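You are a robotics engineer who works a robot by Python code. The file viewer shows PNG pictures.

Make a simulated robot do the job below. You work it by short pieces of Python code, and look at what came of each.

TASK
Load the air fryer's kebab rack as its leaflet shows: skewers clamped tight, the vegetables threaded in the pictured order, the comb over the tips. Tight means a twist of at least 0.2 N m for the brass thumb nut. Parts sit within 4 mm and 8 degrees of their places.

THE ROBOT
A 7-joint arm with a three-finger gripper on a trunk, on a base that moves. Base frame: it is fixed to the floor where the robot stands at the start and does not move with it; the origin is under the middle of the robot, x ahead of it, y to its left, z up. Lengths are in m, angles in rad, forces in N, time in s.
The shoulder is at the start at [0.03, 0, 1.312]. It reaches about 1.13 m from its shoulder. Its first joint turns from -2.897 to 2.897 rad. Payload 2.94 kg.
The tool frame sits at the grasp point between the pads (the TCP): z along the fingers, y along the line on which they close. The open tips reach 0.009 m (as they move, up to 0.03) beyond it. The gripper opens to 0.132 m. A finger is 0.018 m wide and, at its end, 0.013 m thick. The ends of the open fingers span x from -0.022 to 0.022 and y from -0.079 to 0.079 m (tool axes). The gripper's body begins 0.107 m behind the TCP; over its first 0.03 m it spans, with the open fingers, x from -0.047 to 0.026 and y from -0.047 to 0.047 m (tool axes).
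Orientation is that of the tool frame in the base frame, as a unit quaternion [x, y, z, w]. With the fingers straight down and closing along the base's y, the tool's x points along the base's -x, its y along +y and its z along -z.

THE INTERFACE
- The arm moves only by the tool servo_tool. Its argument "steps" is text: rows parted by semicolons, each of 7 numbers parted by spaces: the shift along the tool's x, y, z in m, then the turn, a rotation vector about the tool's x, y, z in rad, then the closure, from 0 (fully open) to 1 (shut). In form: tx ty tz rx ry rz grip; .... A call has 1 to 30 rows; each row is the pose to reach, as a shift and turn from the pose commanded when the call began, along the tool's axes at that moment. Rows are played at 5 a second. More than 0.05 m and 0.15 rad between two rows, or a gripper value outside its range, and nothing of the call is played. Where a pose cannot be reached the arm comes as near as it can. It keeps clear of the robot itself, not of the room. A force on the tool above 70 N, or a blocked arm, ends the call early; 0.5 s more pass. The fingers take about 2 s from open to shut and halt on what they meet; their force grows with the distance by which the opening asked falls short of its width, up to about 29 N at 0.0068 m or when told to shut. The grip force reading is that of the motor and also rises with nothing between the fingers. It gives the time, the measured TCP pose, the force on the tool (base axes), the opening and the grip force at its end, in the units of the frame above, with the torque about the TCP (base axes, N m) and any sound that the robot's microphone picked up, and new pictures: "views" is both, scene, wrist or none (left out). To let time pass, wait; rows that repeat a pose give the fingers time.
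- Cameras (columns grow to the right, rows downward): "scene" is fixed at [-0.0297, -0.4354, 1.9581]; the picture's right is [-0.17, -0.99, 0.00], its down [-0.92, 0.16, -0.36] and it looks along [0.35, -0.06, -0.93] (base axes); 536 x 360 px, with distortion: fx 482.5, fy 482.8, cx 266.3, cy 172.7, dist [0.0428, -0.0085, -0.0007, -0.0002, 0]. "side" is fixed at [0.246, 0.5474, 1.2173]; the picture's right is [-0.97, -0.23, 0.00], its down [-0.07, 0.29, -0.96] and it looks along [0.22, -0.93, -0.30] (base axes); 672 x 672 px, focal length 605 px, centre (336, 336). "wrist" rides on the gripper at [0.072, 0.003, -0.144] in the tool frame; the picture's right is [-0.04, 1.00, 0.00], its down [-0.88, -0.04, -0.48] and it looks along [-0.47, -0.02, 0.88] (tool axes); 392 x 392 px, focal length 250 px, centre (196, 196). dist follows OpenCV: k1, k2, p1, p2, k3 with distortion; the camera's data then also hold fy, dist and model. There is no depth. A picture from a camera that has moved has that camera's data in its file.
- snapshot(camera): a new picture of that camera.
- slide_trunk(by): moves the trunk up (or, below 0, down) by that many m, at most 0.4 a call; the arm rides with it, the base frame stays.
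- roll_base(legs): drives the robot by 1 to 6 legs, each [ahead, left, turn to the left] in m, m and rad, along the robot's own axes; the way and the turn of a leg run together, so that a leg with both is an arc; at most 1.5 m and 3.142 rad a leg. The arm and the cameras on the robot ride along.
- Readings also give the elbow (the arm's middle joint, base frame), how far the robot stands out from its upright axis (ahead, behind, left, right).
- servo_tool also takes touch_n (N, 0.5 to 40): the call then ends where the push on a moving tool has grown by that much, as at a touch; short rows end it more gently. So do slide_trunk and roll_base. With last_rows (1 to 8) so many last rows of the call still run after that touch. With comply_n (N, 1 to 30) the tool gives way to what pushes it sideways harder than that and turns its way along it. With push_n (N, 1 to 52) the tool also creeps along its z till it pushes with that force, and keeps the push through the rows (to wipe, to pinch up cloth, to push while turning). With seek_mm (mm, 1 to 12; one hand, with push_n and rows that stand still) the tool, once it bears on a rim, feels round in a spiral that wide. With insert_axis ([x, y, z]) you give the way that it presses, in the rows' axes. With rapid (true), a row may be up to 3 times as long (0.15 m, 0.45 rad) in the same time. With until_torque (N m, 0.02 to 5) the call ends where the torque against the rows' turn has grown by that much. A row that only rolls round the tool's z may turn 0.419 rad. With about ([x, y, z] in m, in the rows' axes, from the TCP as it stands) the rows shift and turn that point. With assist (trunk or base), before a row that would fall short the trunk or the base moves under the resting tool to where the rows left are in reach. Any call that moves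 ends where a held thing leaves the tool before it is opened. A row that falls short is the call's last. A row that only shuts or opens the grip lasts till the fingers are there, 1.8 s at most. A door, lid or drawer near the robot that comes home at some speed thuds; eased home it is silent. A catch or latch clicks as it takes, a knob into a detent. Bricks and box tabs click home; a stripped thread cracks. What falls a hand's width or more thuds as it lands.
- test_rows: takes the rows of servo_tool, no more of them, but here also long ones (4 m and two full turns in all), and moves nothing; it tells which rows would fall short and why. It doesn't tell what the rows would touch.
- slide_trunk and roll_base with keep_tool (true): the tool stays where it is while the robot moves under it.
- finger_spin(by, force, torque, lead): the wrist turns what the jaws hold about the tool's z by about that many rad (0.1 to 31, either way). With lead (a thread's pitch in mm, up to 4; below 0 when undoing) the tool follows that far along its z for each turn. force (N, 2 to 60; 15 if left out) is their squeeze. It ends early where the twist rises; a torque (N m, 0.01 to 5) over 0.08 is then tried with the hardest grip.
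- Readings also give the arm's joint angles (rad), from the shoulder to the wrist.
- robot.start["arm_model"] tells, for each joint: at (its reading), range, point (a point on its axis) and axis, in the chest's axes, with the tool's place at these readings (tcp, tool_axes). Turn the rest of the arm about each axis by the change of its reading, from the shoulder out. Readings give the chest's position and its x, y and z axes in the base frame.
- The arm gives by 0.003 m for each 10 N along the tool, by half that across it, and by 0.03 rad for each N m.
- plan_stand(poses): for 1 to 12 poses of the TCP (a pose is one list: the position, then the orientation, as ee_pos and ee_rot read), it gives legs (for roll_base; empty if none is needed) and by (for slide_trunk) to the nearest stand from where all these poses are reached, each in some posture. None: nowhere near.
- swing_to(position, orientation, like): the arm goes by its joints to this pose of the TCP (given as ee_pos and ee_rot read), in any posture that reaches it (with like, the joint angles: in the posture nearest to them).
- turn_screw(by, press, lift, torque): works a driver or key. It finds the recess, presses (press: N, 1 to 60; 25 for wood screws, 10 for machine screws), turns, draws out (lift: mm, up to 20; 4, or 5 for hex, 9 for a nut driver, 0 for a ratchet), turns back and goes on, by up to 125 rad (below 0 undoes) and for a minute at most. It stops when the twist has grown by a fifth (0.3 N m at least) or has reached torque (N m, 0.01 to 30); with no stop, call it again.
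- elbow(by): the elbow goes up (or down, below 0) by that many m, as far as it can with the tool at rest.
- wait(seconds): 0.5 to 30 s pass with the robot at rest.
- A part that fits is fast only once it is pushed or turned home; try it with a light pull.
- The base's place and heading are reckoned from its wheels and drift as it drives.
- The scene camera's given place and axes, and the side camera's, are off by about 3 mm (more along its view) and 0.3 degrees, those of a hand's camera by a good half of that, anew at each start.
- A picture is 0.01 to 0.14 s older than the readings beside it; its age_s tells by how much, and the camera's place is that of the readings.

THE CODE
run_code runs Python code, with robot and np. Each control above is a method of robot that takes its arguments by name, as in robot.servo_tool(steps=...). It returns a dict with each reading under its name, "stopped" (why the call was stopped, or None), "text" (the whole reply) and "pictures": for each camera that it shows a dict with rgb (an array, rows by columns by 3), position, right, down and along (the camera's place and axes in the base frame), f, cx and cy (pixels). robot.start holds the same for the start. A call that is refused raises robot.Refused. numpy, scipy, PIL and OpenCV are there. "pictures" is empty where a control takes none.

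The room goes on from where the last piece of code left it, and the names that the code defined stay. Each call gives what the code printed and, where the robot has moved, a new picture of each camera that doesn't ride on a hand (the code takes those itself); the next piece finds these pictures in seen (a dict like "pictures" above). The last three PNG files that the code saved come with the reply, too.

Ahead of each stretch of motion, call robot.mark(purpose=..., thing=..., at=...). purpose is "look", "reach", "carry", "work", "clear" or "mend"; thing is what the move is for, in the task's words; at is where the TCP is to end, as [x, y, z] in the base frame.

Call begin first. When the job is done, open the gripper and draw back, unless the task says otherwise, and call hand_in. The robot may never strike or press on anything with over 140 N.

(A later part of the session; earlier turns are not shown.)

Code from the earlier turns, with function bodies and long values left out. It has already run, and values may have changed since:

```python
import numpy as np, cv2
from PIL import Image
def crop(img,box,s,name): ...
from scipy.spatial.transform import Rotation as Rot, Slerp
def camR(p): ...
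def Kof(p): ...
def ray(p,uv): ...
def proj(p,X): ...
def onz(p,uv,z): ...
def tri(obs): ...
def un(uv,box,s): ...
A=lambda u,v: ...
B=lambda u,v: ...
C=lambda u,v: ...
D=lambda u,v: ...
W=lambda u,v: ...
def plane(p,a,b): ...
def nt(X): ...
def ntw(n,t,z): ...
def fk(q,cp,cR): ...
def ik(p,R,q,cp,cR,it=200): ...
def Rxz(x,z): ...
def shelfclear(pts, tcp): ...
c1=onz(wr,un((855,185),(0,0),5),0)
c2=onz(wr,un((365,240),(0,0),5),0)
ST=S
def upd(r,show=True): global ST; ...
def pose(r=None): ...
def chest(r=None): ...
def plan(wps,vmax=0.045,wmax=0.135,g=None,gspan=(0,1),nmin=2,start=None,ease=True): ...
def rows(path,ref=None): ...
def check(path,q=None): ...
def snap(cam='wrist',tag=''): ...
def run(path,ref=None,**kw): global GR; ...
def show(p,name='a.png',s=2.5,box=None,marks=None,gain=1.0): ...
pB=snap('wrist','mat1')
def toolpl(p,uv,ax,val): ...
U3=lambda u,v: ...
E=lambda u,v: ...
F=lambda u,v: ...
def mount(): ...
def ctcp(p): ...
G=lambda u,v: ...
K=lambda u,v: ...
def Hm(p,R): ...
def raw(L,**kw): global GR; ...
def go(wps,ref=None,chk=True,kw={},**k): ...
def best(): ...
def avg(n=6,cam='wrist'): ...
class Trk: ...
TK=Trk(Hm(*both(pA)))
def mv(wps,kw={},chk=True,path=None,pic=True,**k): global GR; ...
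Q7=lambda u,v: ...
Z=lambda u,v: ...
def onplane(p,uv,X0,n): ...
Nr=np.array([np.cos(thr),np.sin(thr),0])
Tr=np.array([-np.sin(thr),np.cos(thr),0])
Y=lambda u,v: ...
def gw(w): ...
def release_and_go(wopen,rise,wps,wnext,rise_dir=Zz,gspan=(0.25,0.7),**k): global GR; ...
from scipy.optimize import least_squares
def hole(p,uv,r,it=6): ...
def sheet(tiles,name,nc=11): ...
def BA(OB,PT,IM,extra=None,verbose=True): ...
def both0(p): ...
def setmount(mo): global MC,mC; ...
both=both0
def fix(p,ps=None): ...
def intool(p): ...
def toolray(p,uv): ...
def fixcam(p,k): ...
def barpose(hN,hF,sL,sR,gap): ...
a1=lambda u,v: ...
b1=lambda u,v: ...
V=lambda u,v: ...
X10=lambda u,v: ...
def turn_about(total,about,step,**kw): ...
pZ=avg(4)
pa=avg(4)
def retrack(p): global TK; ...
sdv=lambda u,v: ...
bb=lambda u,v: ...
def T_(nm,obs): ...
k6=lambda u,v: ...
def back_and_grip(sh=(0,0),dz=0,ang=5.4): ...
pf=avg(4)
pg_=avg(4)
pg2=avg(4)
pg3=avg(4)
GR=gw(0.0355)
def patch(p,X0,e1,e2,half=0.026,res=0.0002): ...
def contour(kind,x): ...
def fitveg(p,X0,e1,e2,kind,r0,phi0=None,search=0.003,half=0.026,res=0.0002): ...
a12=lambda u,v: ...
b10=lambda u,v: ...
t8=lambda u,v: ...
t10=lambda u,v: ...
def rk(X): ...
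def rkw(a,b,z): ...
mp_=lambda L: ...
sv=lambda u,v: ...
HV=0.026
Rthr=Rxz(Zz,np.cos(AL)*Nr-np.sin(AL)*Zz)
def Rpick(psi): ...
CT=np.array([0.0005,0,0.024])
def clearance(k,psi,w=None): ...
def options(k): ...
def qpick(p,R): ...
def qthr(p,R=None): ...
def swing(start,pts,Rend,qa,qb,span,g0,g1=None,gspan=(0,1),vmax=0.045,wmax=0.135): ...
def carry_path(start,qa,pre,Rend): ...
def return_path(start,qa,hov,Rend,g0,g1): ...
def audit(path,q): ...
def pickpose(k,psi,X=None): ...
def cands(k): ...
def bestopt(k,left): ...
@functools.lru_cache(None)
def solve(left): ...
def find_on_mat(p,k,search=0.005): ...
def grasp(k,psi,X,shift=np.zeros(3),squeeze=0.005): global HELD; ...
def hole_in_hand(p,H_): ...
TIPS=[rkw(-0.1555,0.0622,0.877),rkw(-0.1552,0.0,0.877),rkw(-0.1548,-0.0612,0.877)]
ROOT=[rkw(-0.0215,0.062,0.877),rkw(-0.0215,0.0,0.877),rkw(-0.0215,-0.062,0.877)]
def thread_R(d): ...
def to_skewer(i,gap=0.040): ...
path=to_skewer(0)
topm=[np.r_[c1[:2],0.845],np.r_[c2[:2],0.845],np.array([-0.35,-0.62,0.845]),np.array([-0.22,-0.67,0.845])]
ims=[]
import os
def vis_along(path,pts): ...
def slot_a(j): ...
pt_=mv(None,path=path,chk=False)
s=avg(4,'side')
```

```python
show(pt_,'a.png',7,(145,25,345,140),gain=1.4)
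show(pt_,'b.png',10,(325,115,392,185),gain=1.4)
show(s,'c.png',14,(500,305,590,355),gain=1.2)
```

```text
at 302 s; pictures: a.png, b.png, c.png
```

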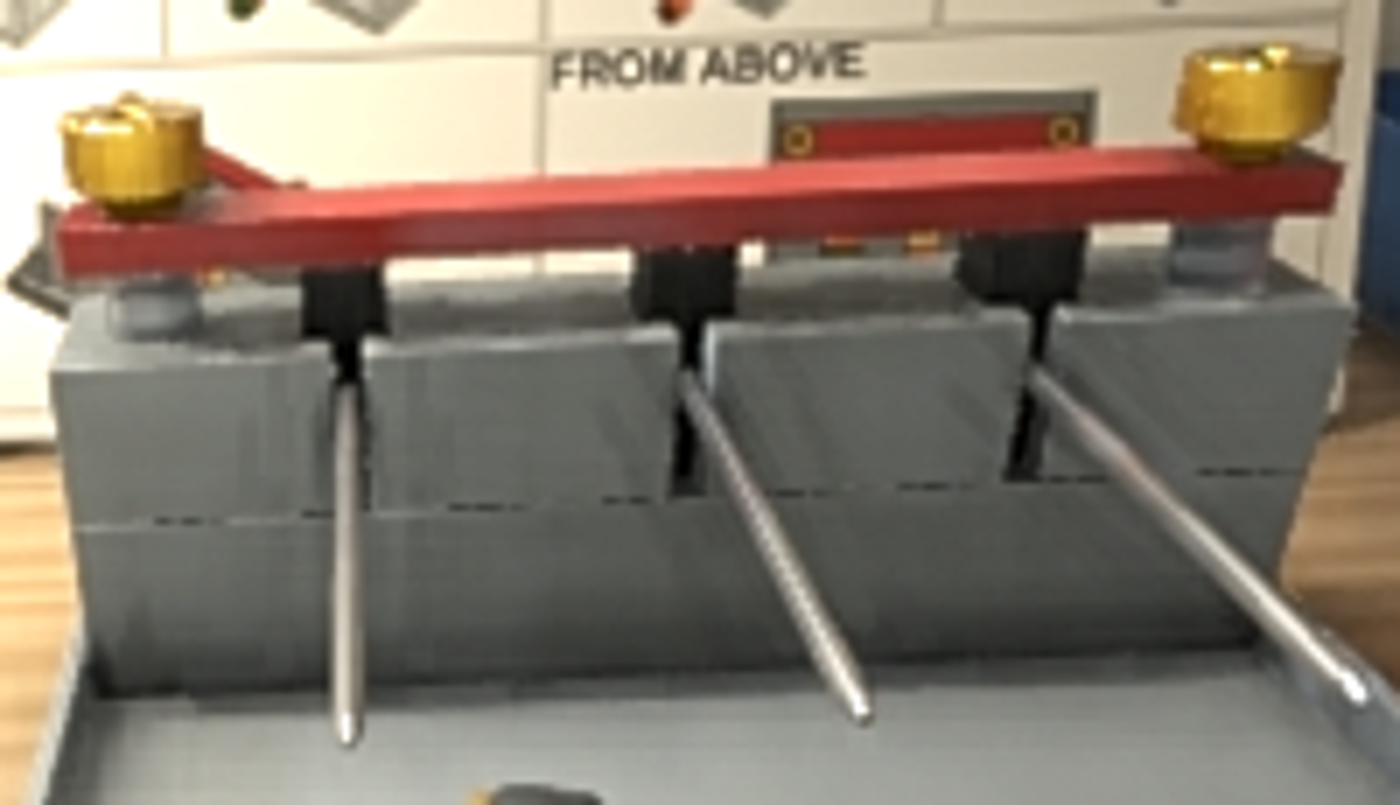

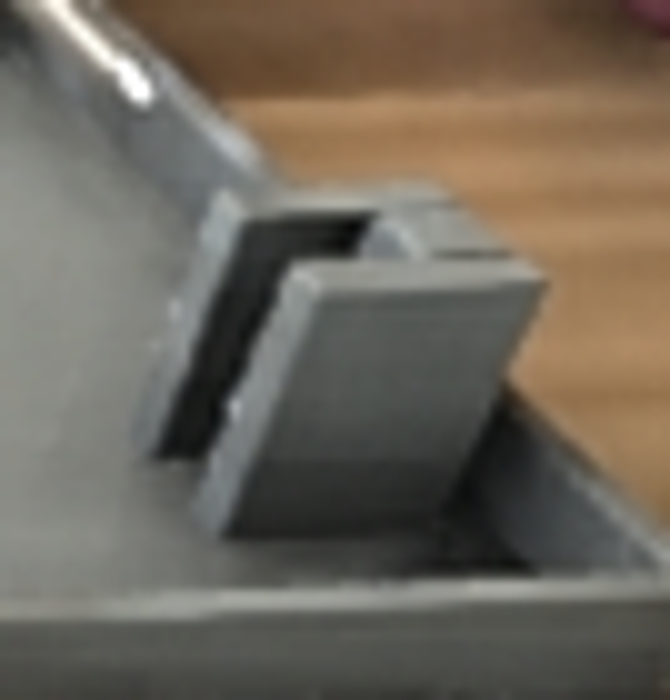

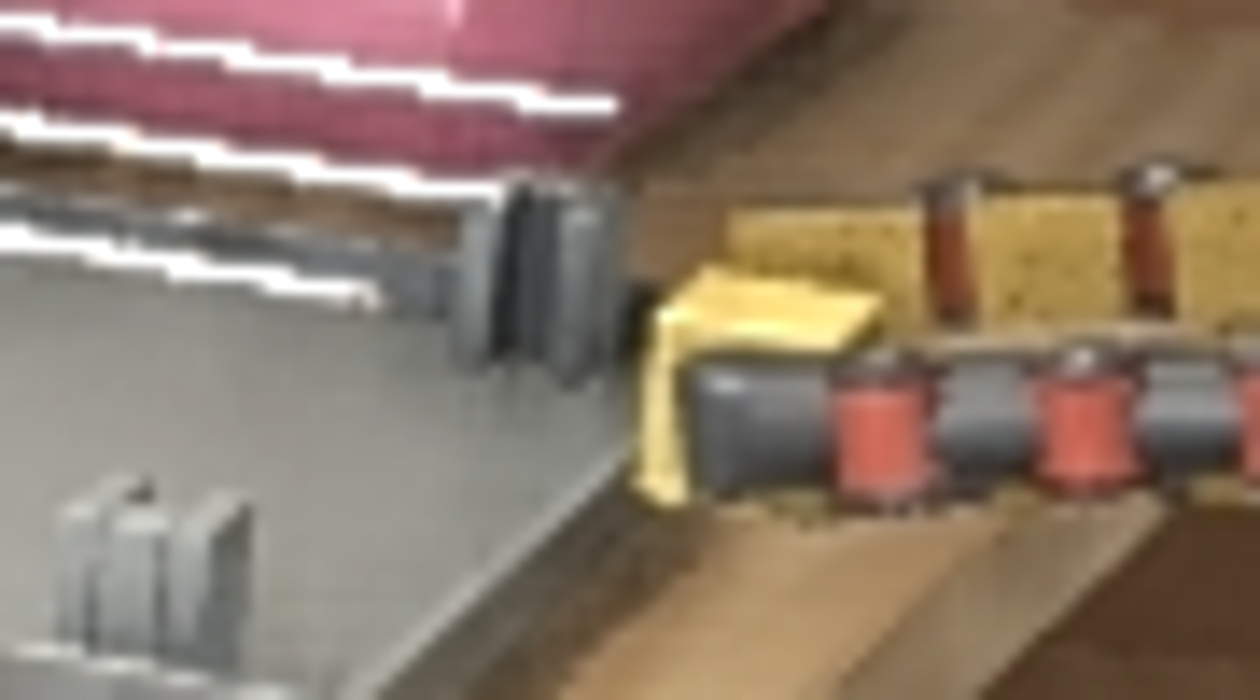

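```python
w7=lambda u,v:un((u,v),(145,25),7);w10=lambda u,v:un((u,v),(325,115),10);w9=lambda u,v:un((u,v),(145,85),9);s14=lambda u,v:un((u,v),(500,305),14)
RP=[(rkw(-0.0215,0.116,0.887),w7(50,375)),(rkw(-0.0215,-0.116,0.887),w7(1354,303)),(rkw(0,0.098,0.921),w7(130,112)),(rkw(0,-0.098,0.921),w7(1258,57)),
    (TIPS[0],w7(346,740)),(TIPS[1],w7(866,714)),(TIPS[2],w7(1362,694)),(rkw(-0.1492,-0.0895,0.8525),w10(318,288)),(rkw(-0.1492,-0.11,0.8525),w10(547,277)),(rkw(-0.1282,-0.0895,0.8525),w10(222,195)),
    (rkw(-0.1282,0.089,0.8525),w9(228,511)),(rkw(-0.1492,0.089,0.8525),w9(226,603)),
    (rkw(-0.0215,0.062,0.887),w7(346,353)),(rkw(-0.0215,0,0.887),w7(694,333)),(rkw(-0.0215,-0.062,0.887),w7(1043,315))]
def pnp(p,RP,sr=0.01,sp=0.01,sg=0.5):
    tp,R=both(p)
    def res(x):
        q=fix(p,(tp+x[3:],Rot.from_rotvec(x[:3]).as_matrix()@R))
        return np.r_[((proj(q,[a for a,b in RP])-np.array([b for a,b in RP]))/sg).ravel(),x[:3]/sr,x[3:]/sp]
    o=least_squares(res,np.zeros(6),x_scale=0.001);return o.x,o.fun[:-6].reshape(-1,2)*sg
for sr in (0.0005,0.02):
    x,r_=pnp(pt_,RP,sr=sr);print('rot',(np.array([x[:3]@Nr,x[:3]@Tr,x[2]])*1000).round(1),'pos',(np.array([x[3:]@Nr,x[3:]@Tr,x[5]])*1000).round(1));print(r_.round(1).tolist())
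sS=fixcam(s,'sd');tp,R=both(pt_)
cl=HELD['c']+HV*HELD['a']
for nm,uv,sy,sx in [('lead near top',(658,312),-1,1),('lead near bottom',(640,495),-1,-1),('lead far top',(703,266),1,1),('rear far top',(882,297),1,1)]:
    Xp=tp+R@((cl if nm[0]=='l' else HELD['c'])+sy*0.013*HELD['ey']+sx*0.013*HELD['ex']);print(nm,rk(Xp),(rk(onplane(sS,s14(*uv),Xp,Tr))-rk(Xp)).round(4))
print('tip',rk(onplane(sS,s14(380,298),TIPS[0],Tr)))
cp,cR=chest();print('fk',rk(fk(np.array(ST['joint angles']),cp,cR)[0]),rk(tp))
```

```text
rot [ 0.4 -0.1 -0.6] pos [-4.3  0.8 -2.2]
[[0.1, -1.7], [0.3, -0.2], [1.1, 0.8], [0.4, 0.6], [1.0, -0.6], [-1.7, -0.1], [-1.3, -0.4], [0.8, 0.9], [0.1, 1.1], [0.1, -0.1], [-0.1, -0.2], [-1.5, 0.2], [0.6, -0.6], [0.5, -0.0], [0.7, 0.2]]
rot [ 1.4  0.8 -8.3] pos [-3.7  1.9 -2. ]
[[-0.4, -1.4], [-0.4, -0.5], [0.5, 1.0], [-0.3, 0.3], [1.6, -0.2], [-1.1, 0.0], [-0.9, -0.6], [1.1, 0.5], [0.2, 0.6], [0.1, -0.5], [0.2, 0.3], [-1.0, 0.7], [0.2, -0.4], [0.1, -0.0], [0.2, 0.0]]
lead near top [-0.1962  0.0756  0.8888] [ 0.0001  0.     -0.0042]
lead near bottom [-0.1962  0.0757  0.8628] [-0.0002  0.     -0.0047]
lead far top [-0.1961  0.0496  0.8888] [ 0.0008  0.     -0.0039]
rear far top [-0.2221  0.0495  0.8888] [ 0.0022  0.     -0.0045]
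tip [-0.1543  0.0622  0.8766]
fk [-0.2308  0.0668  0.883 ] [-0.232   0.0627  0.8799]
at 302 s; pictures: none, as the robot has not moved
```

```python
def tip_offset(p,uv,gap):
    q=intool(p);cl=HELD['c']+HV*HELD['a']
    X=onplane(q,uv,cl+gap*HELD['a'],HELD['a']);d=X-cl-gap*HELD['a'];return d@HELD['ex'],d@HELD['ey']
for g_ in (0.039,0.041,0.044):print(g_,np.array(tip_offset(pt_,w9(446,412),g_))*1000)
print('hole now',hole_in_hand(pt_,HELD))
p,R=TK.get();aw=R@HELD['a'];exw=R@HELD['ex'];eyw=R@HELD['ey']
ox,oy=0.0040,tip_offset(pt_,w9(446,412),0.041)[1]
p1_=p+ox*exw+oy*eyw
path=[(p1_+0.012*aw,R,GR),(p1_+0.026*aw,R,GR),(p1_+0.034*aw,R,GR)]
pt2=mv(None,path=path,chk=False)
s=avg(6,'side');show(s,'c.png',14,(490,305,580,355),gain=1.2)
s2=avg(6,'scene');show(s2,'b.png',14,(335,230,385,300),gain=1.2)
show(pt2,'a.png',9,(145,85,245,205))
```

```text
0.039 [5.6579 0.6946]
0.041 [4.6932 0.6562]
0.044 [3.2461 0.5985]
hole now (array([-0.0019,  0.0002,  0.0105]), array([193.6507, 181.8913]))
t 302.6 stop None ntz [ 0.337  -0.5763  0.8832] F [-0.1, 0.3, 1.0] T [0.02, -0.01, -0.01] w 0.0261 gf 16.1 
  q [1.827, 0.161, 0.84, 1.834, 1.593, 1.342, 0.314] elbow [ 0.0559 -0.4148  1.3203] chest z 1.0154 {}
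  resid mm [ 0.5 -0.1 -2.2] mrad [2.  1.7 3.8] to target [ 0.5 -0.1 -2.2]
at 303 s; pictures: scene, side, c.png, b.png, a.png
```

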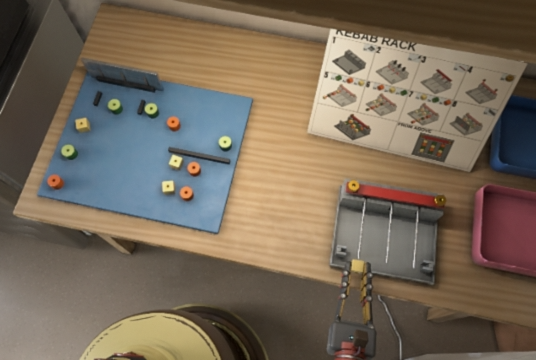

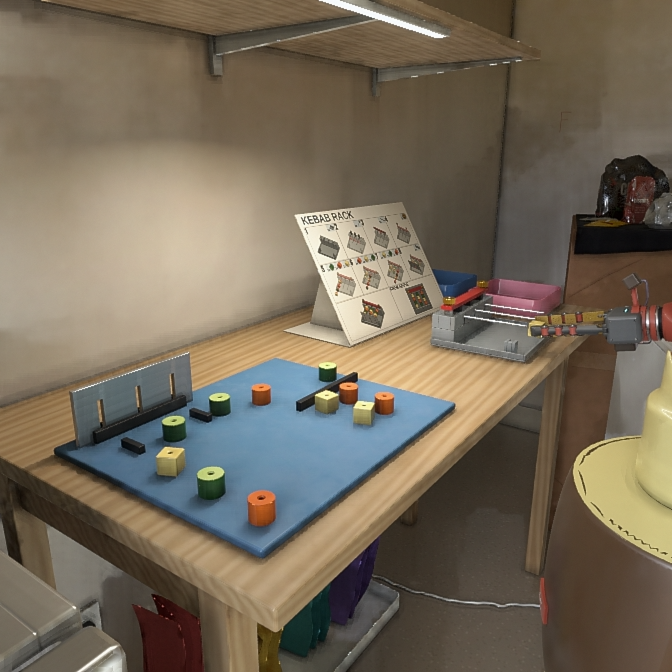

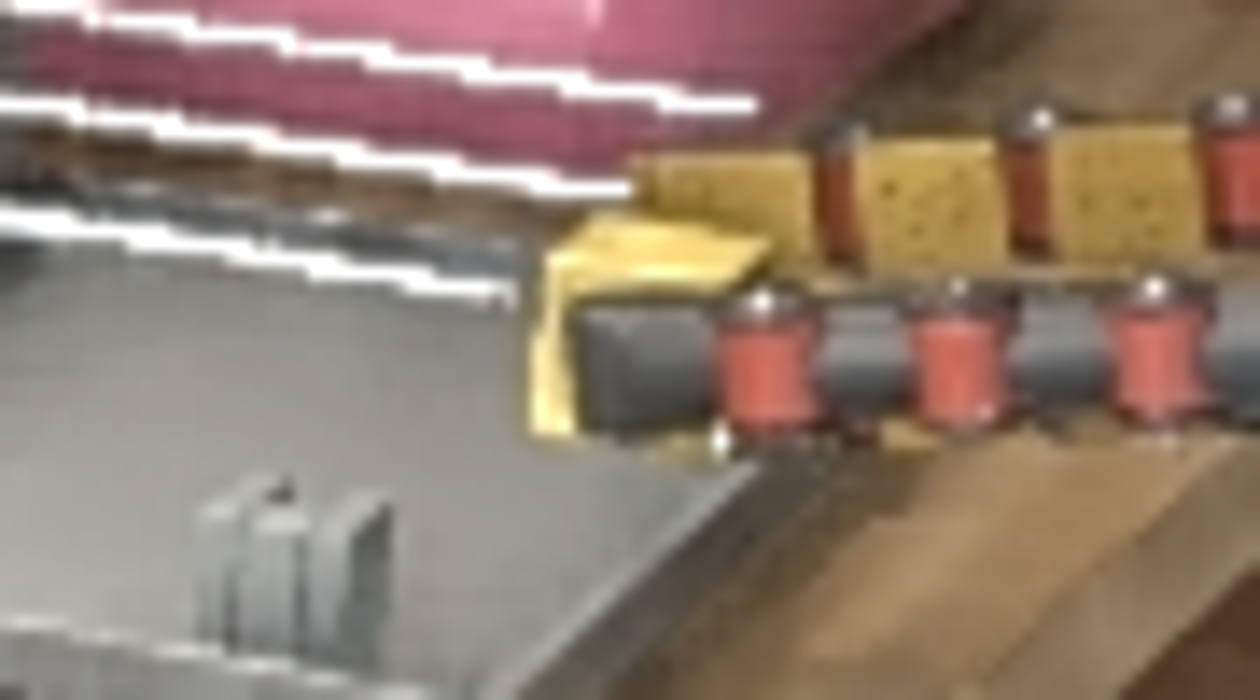

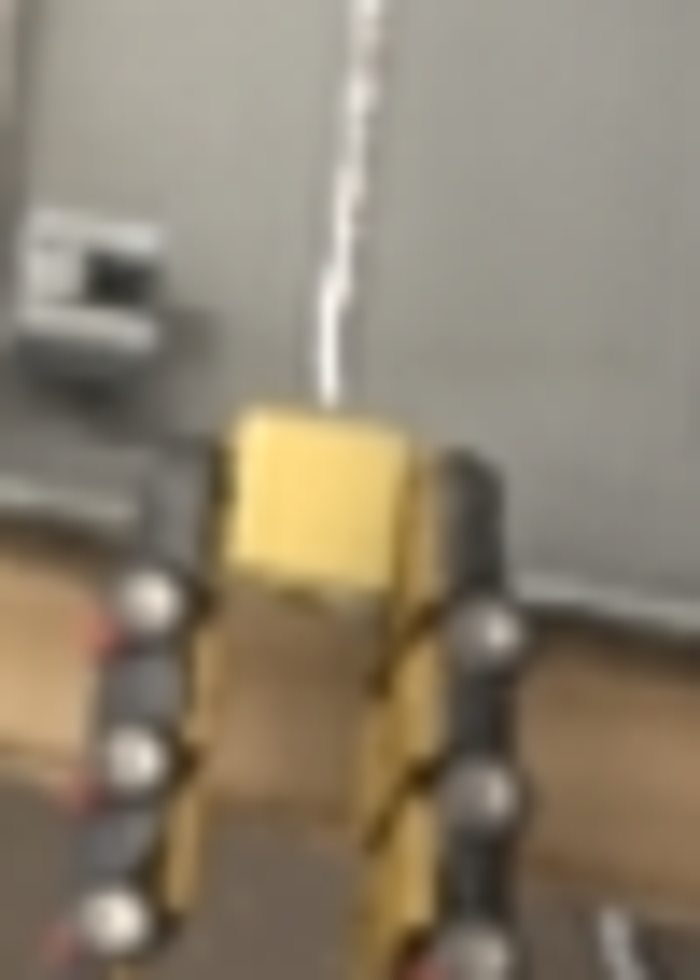

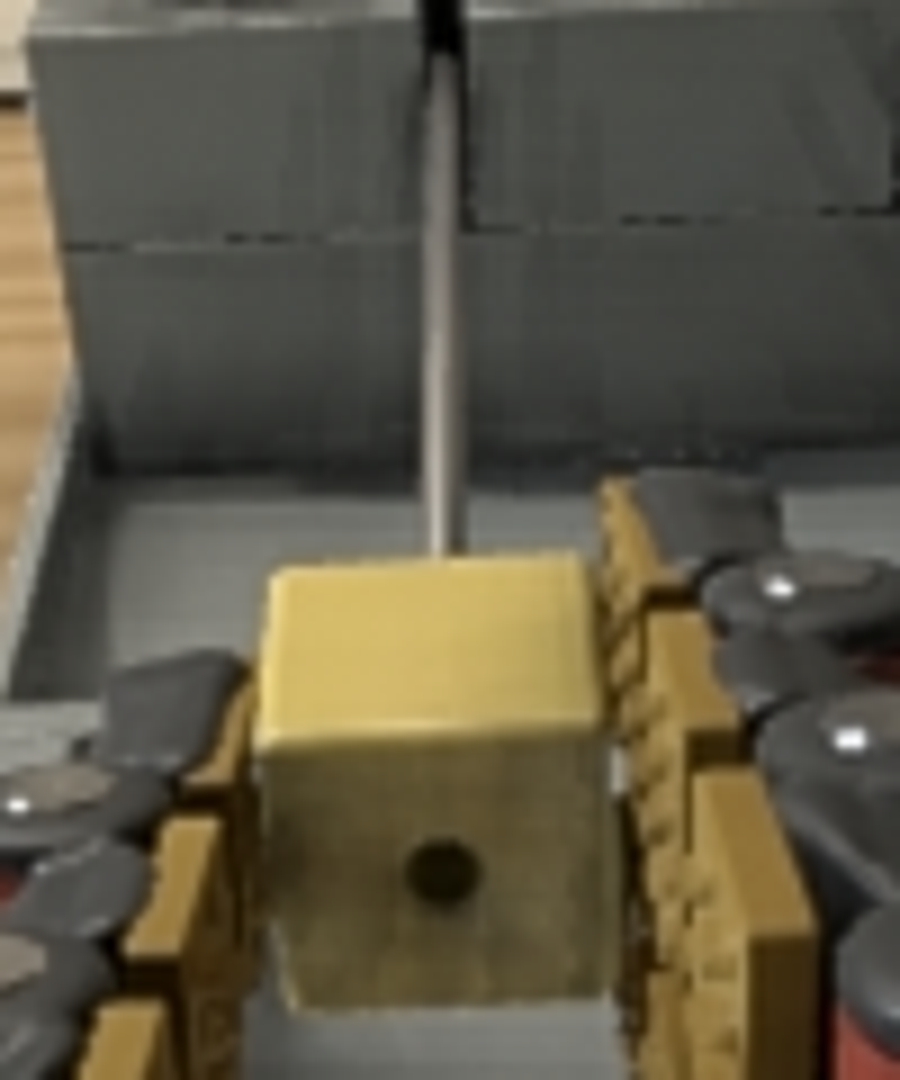

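```python
import inspect
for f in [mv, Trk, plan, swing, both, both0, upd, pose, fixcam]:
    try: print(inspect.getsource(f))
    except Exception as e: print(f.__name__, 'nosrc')
pw=avg(6,'wrist');psd=fixcam(avg(6,'side'),'sd');psc=fixcam(avg(6,'scene'),'sc')
show(pw,'a.png',2.5)
show(psd,'b.png',1.5)
show(psc,'c.png',2)
print({k:v for k,v in ST.items() if k not in('pictures','text')})
```

```text
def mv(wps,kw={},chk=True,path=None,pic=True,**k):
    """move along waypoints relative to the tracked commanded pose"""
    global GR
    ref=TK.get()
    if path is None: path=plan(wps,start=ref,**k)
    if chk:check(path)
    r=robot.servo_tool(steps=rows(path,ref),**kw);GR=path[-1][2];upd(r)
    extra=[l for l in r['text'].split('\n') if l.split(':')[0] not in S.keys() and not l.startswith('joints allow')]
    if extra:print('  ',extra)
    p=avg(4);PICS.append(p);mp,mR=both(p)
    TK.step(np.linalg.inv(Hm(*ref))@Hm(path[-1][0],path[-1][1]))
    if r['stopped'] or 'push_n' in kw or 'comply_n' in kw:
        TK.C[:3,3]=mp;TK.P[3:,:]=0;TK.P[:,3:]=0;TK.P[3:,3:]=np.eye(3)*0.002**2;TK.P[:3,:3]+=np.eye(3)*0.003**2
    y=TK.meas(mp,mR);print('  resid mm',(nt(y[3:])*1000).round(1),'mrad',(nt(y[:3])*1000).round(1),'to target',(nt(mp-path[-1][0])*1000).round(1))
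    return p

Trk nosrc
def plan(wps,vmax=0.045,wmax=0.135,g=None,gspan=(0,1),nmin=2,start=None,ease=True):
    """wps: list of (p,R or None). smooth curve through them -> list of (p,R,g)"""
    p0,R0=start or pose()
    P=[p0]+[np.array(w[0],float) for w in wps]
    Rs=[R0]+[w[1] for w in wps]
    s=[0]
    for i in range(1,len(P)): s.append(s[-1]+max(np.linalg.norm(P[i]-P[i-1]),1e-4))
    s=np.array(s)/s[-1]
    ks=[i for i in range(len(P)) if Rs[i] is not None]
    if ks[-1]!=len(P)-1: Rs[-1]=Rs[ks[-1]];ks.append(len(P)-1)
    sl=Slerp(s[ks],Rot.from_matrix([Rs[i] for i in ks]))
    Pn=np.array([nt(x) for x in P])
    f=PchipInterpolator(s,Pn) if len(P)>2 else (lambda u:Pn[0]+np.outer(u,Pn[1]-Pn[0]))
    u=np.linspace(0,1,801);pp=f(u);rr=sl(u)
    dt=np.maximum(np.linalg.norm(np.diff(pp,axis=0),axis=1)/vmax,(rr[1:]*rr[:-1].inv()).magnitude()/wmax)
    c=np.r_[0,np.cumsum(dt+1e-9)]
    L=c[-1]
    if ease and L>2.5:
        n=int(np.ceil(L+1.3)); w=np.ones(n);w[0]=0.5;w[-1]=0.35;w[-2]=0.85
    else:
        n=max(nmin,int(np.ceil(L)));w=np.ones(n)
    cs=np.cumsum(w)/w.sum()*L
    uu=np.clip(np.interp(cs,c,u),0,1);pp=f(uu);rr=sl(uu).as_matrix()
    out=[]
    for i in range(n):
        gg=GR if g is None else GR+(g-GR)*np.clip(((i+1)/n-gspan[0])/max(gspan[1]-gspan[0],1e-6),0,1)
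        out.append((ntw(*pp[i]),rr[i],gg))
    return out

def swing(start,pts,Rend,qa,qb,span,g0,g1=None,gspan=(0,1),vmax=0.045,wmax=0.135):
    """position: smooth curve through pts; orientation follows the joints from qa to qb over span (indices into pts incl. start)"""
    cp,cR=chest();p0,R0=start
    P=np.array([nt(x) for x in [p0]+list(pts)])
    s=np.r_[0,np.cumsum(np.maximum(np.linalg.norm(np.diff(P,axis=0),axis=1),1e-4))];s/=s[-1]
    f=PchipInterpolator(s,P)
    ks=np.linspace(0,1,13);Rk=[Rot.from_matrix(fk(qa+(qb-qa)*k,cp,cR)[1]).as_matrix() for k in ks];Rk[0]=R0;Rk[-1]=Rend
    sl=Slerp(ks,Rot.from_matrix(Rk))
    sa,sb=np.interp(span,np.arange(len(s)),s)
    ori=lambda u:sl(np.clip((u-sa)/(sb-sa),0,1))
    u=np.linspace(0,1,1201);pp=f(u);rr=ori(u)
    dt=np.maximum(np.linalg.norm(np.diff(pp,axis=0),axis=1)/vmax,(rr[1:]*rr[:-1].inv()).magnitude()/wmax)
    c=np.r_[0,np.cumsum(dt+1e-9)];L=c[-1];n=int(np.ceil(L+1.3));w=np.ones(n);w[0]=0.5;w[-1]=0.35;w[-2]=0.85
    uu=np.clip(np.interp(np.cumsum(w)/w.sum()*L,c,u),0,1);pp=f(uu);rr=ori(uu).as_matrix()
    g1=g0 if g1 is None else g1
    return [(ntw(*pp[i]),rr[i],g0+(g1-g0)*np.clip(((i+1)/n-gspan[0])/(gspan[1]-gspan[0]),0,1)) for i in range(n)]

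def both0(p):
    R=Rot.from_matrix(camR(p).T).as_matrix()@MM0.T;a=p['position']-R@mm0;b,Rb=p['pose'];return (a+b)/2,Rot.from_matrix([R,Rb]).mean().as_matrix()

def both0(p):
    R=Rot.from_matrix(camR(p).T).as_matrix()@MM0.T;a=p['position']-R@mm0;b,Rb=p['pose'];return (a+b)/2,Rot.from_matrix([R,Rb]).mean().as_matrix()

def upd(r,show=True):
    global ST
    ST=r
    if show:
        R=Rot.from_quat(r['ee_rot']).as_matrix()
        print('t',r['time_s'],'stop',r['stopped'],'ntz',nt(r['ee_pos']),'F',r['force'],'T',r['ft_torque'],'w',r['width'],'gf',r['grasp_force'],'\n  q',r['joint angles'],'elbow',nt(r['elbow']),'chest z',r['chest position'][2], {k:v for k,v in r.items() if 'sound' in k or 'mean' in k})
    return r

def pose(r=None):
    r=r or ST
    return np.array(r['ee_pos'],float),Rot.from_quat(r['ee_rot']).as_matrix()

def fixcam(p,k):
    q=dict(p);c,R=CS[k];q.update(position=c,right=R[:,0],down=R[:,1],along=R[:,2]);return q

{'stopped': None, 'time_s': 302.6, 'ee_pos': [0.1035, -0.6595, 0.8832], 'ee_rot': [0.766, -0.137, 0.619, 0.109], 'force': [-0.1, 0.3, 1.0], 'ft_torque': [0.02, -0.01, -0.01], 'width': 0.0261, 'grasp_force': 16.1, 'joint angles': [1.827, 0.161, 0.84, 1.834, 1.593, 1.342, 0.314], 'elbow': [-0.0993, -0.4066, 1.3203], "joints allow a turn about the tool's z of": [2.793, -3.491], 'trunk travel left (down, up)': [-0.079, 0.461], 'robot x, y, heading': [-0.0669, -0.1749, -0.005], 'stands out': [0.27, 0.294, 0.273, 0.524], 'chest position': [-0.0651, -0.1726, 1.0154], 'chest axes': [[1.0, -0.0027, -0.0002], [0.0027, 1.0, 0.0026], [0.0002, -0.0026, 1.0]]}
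at 303 s; pictures: a.png, b.png, c.png
```

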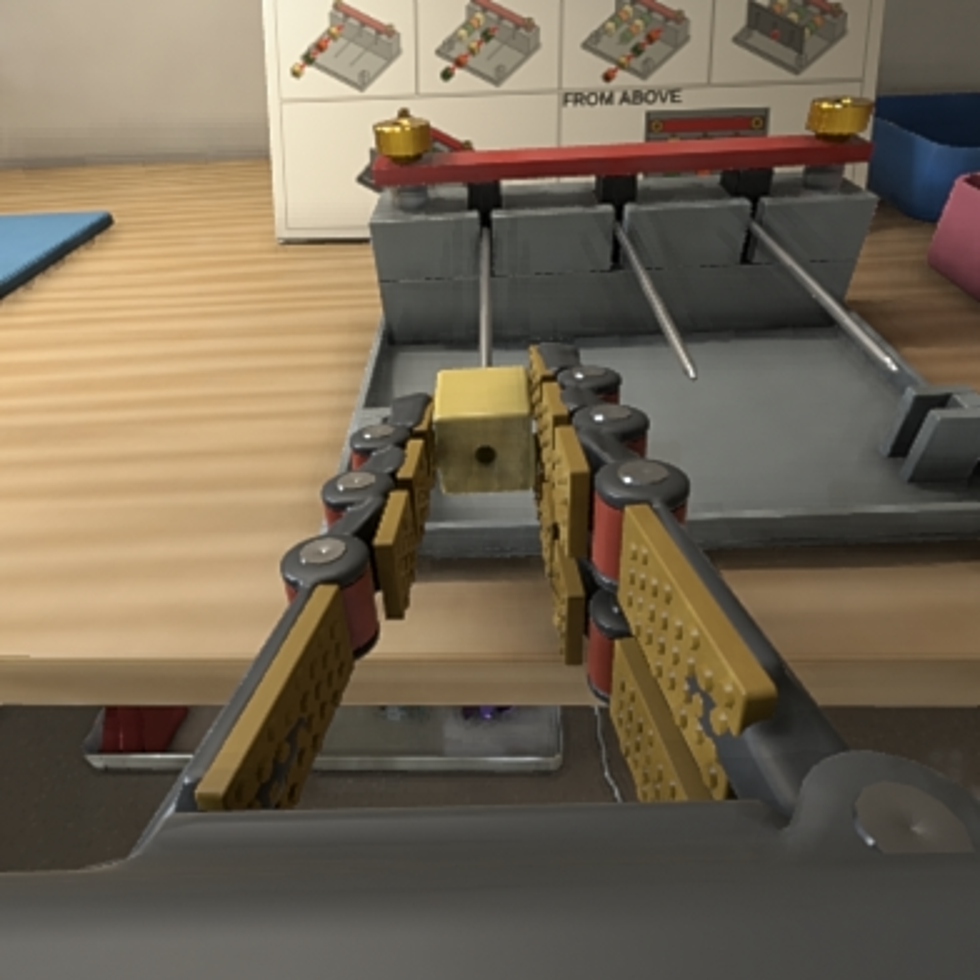

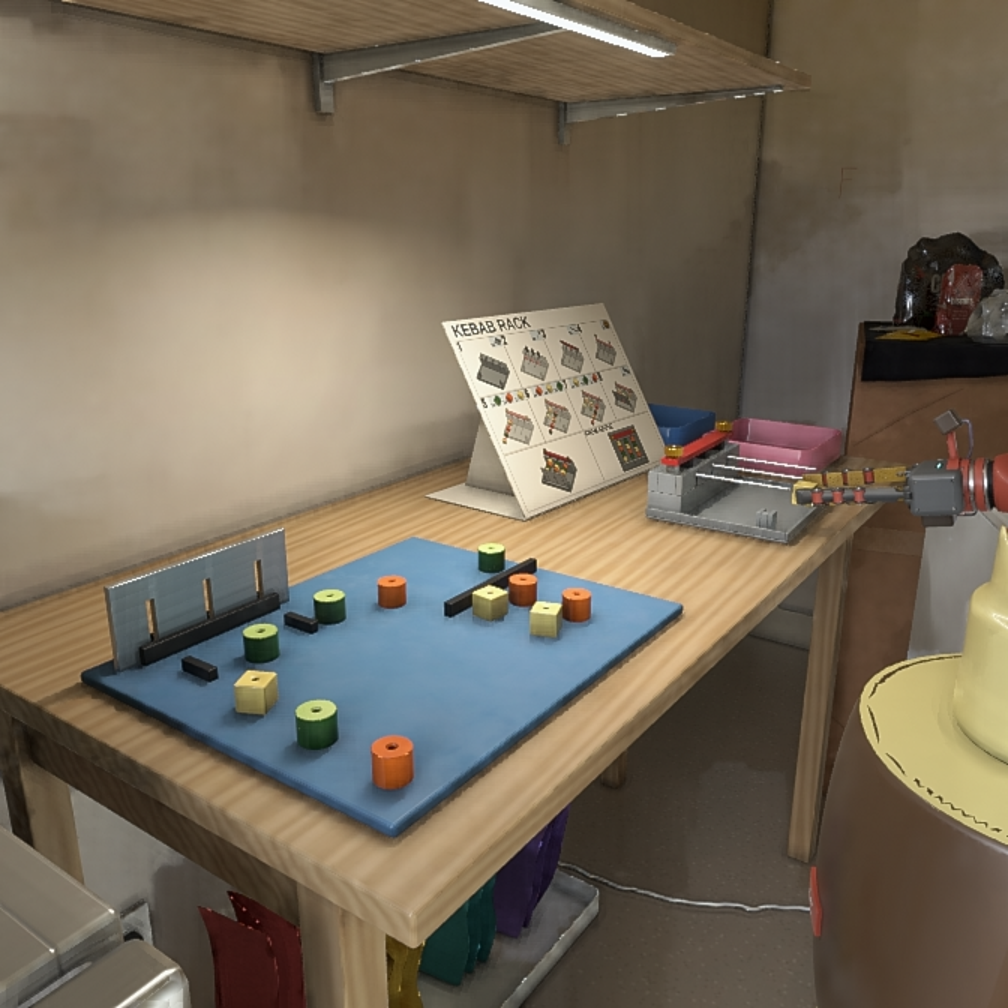

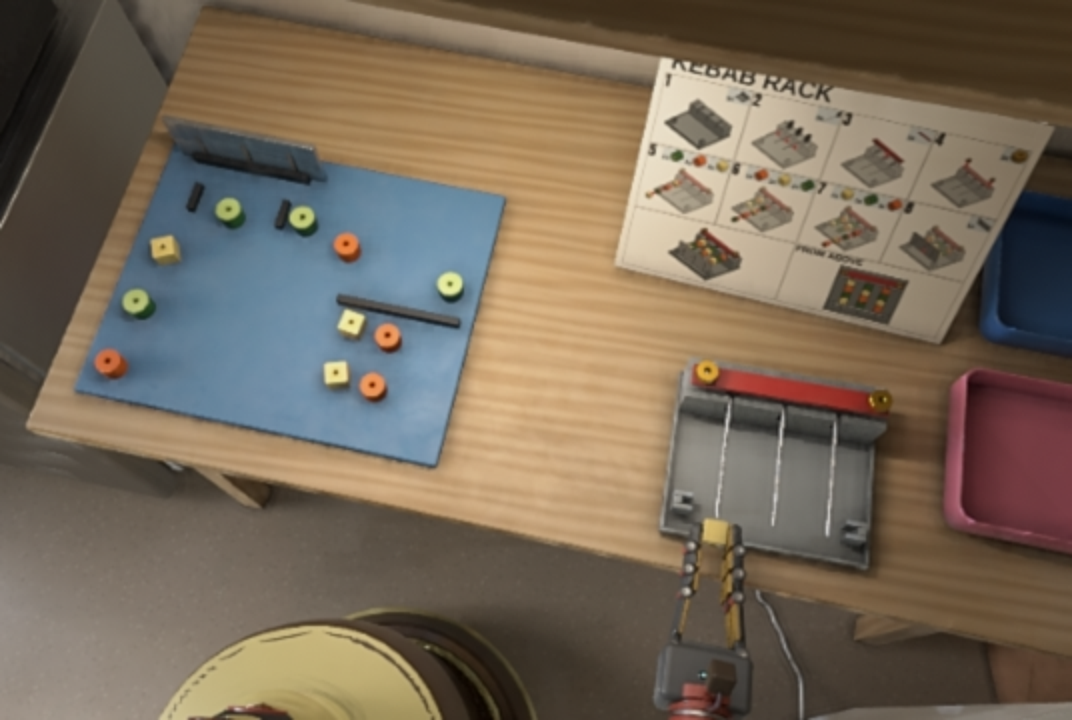

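```python
psd=fixcam(avg(12,'side'),'sd')
tp,R=TK.get()
cl=tp+R@(HELD['c']+HV*HELD['a'])
print(rk(cl),rk(TIPS[0]),rk(tp+R@HELD['c']))
show(psd,'a.png',14,box=(490,295,560,350))
ex,ey,a=[R@HELD[k] for k in('ex','ey','a')]
cor=[cl+s1*0.013*ex+s2*0.013*ey-s3*HV*a for s1 in(-1,1) for s2 in(-1,1) for s3 in (0,1)]
show(psd,'b.png',14,box=(490,295,560,350),marks=np.array(cor+[cl]+TIPS+[TIPS[0]+0.03*Nr]))
show(pw,'c.png',7,box=(140,70,280,210))
```

```text
[-0.1614  0.0616  0.8798] [-0.1555  0.0622  0.877 ] [-0.1874  0.0616  0.8797]
at 303 s; pictures: a.png, b.png, c.png
```

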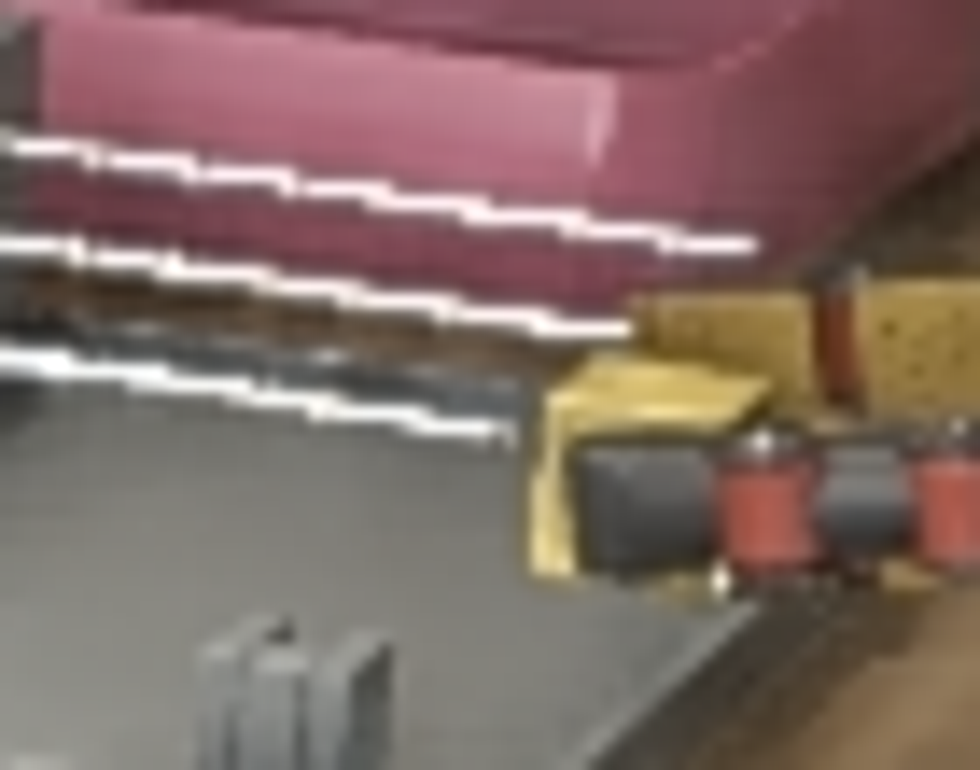

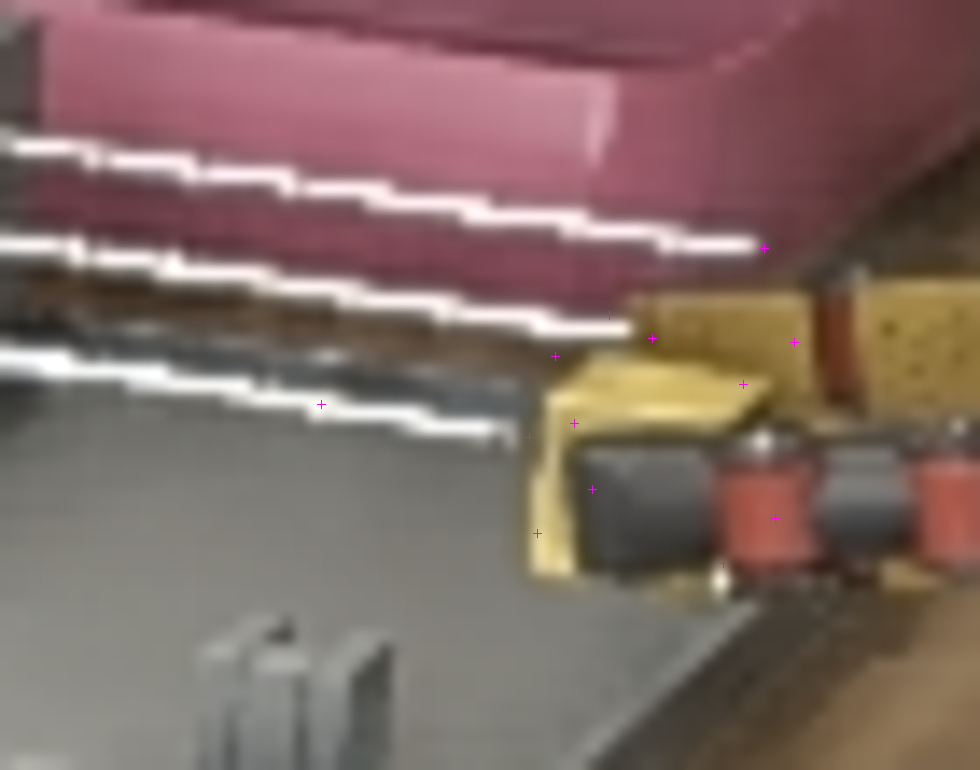

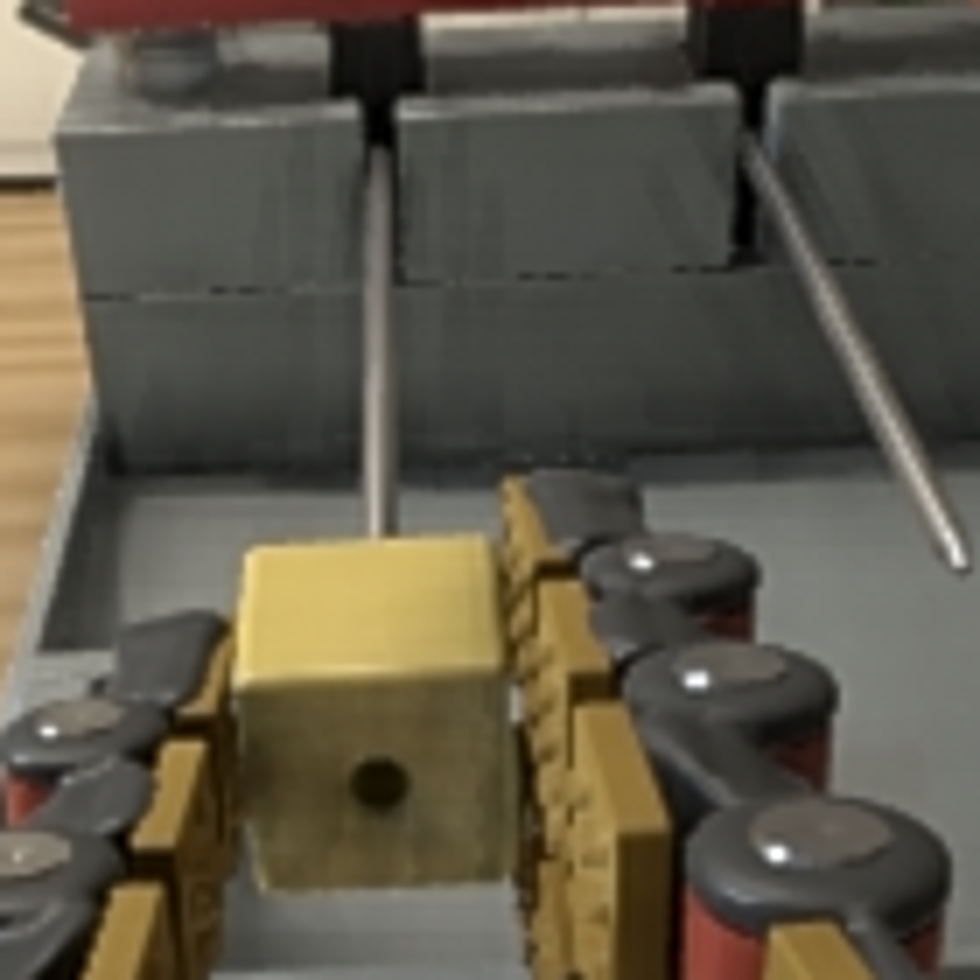

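```python
tp,R=TK.get();d=ROOT[0]-TIPS[0];d/=np.linalg.norm(d)
up=np.array([0,0,0.0024])
path=[(tp+up+s*d,R,GR) for s in (0.001,0.004,0.007,0.010,0.014,0.019,0.024,0.030)]
robot.mark(purpose='work',thing='thread yellow vegetable on the left skewer',at=list(path[-1][0]))
p=mv(None,path=path,kw=dict(touch_n=4),chk=False)
show(p,'a.png',7,box=(140,70,280,210))
psd=fixcam(avg(8,'side'),'sd');show(psd,'b.png',14,box=(480,295,550,350))
print(rk(TK.get()[0]+TK.get()[1]@(HELD['c']+HV*HELD['a'])))
```

```text
t 304.8 stop None ntz [ 0.3666 -0.5743  0.8869] F [0.4, 0.1, 0.2] T [0.0, -0.01, 0.02] w 0.0261 gf 16.0 
  q [1.758, 0.157, 0.836, 1.829, 1.658, 1.319, 0.325] elbow [ 0.0745 -0.4093  1.3243] chest z 1.0154 {}
  resid mm [-0.2  1.3  0.1] mrad [0.3 0.6 0.4] to target [-0.2  1.3  0.1]
[-0.1315  0.0618  0.8822]
at 305 s; pictures: scene, side, a.png, b.png
```

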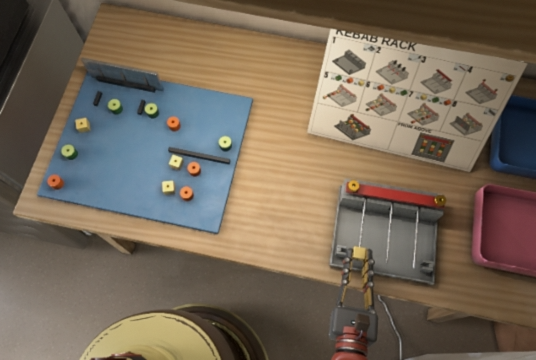

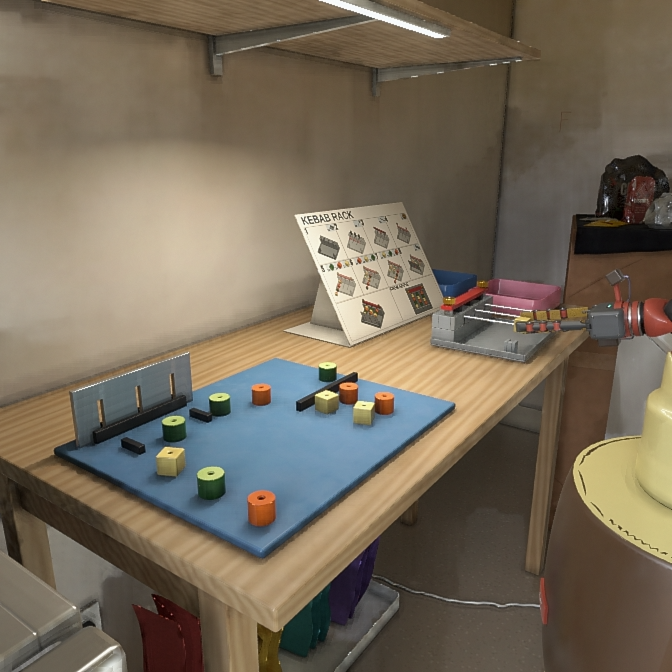

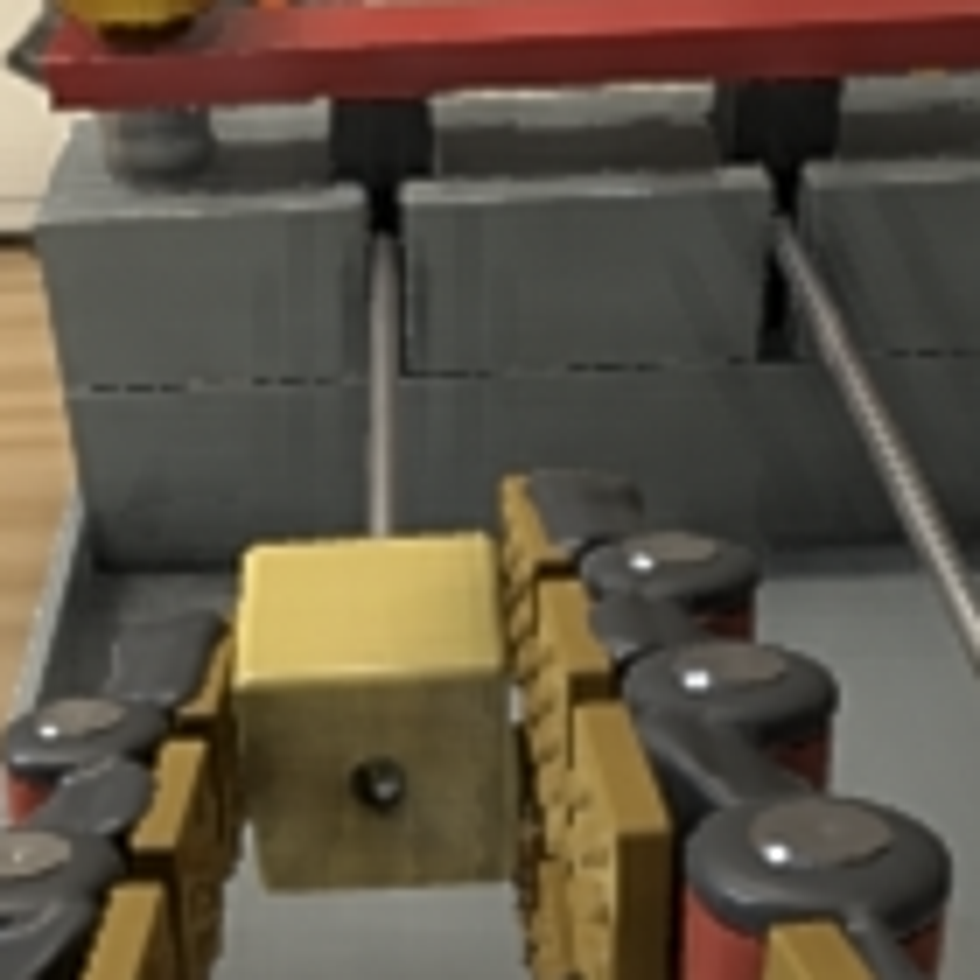

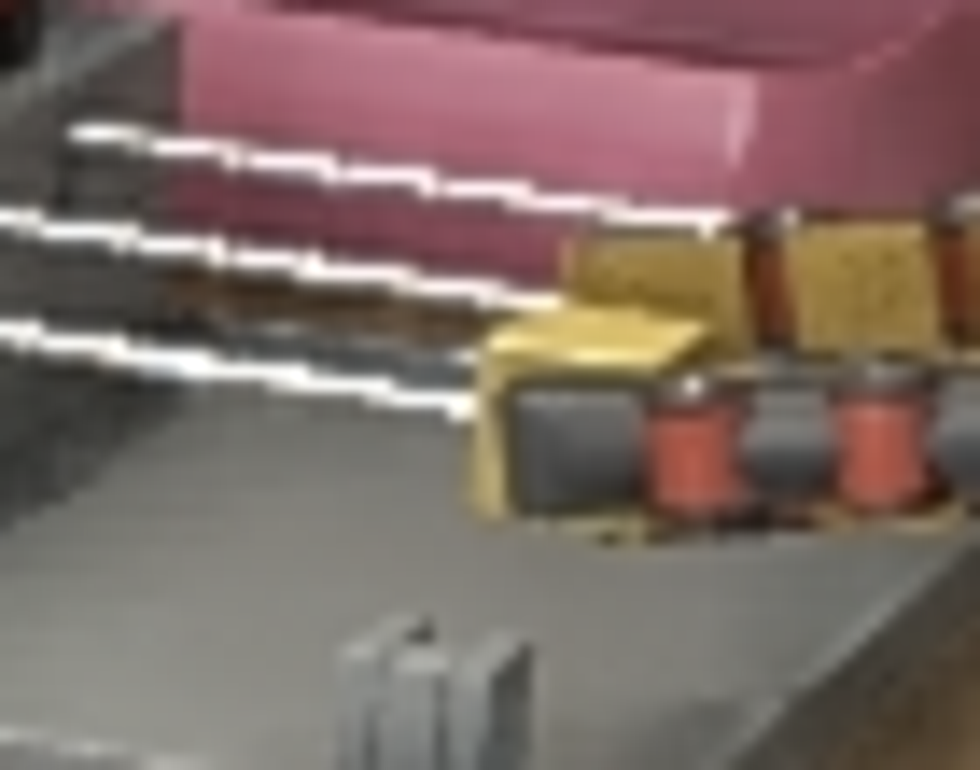

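```python
tp,R=TK.get();a0=rk(tp+R@(HELD['c']+HV*HELD['a']))[0]
L=-0.0215-a0
ss=list(np.linspace(0,L-0.008,9)[1:])+[L-0.005,L-0.003,L-0.001,L+0.001]
path=[(tp+s*d,R,GR) for s in ss]
robot.mark(purpose='work',thing='slide yellow vegetable along the left skewer to the block',at=list(path[-1][0]))
p=mv(None,path=path,kw=dict(touch_n=3.5),chk=False)
show(p,'a.png',5,box=(110,50,290,230))
psd=fixcam(avg(8,'side'),'sd');show(psd,'b.png',12,box=(440,280,520,350))
psc=fixcam(avg(8,'scene'),'sc');show(psc,'c.png',10,box=(325,175,415,265))
print(rk(TK.get()[0]+TK.get()[1]@(HELD['c']+HV*HELD['a'])),rk(both(p)[0]+both(p)[1]@(HELD['c']+HV*HELD['a'])))
```

```text
t 310.4 stop stopped in row 12: the force on the tool changed by as much as was asked; the commanded pose now lies on the row's line, as far along as the tool got ntz [ 0.4754 -0.5711  0.8863] F [-0.7, -0.1, -0.2] T [0.02, 0.0, -0.01] w 0.0261 gf 16.4 
  q [1.515, 0.204, 0.819, 1.752, 1.878, 1.232, 0.354] elbow [ 0.1374 -0.4045  1.3157] chest z 1.0148 {}
   ["stopped in row 12: the force on the tool changed by as much as was asked; the commanded pose now lies on the row's line, as far along as the tool got"]
  resid mm [0. 0. 0.] mrad [0.8 1.4 2.7] to target [-2.1  1.4  0.1]
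[-0.0226  0.0631  0.8823] [-0.0226  0.0631  0.8823]
at 310 s; pictures: scene, side, a.png, b.png, c.png
```

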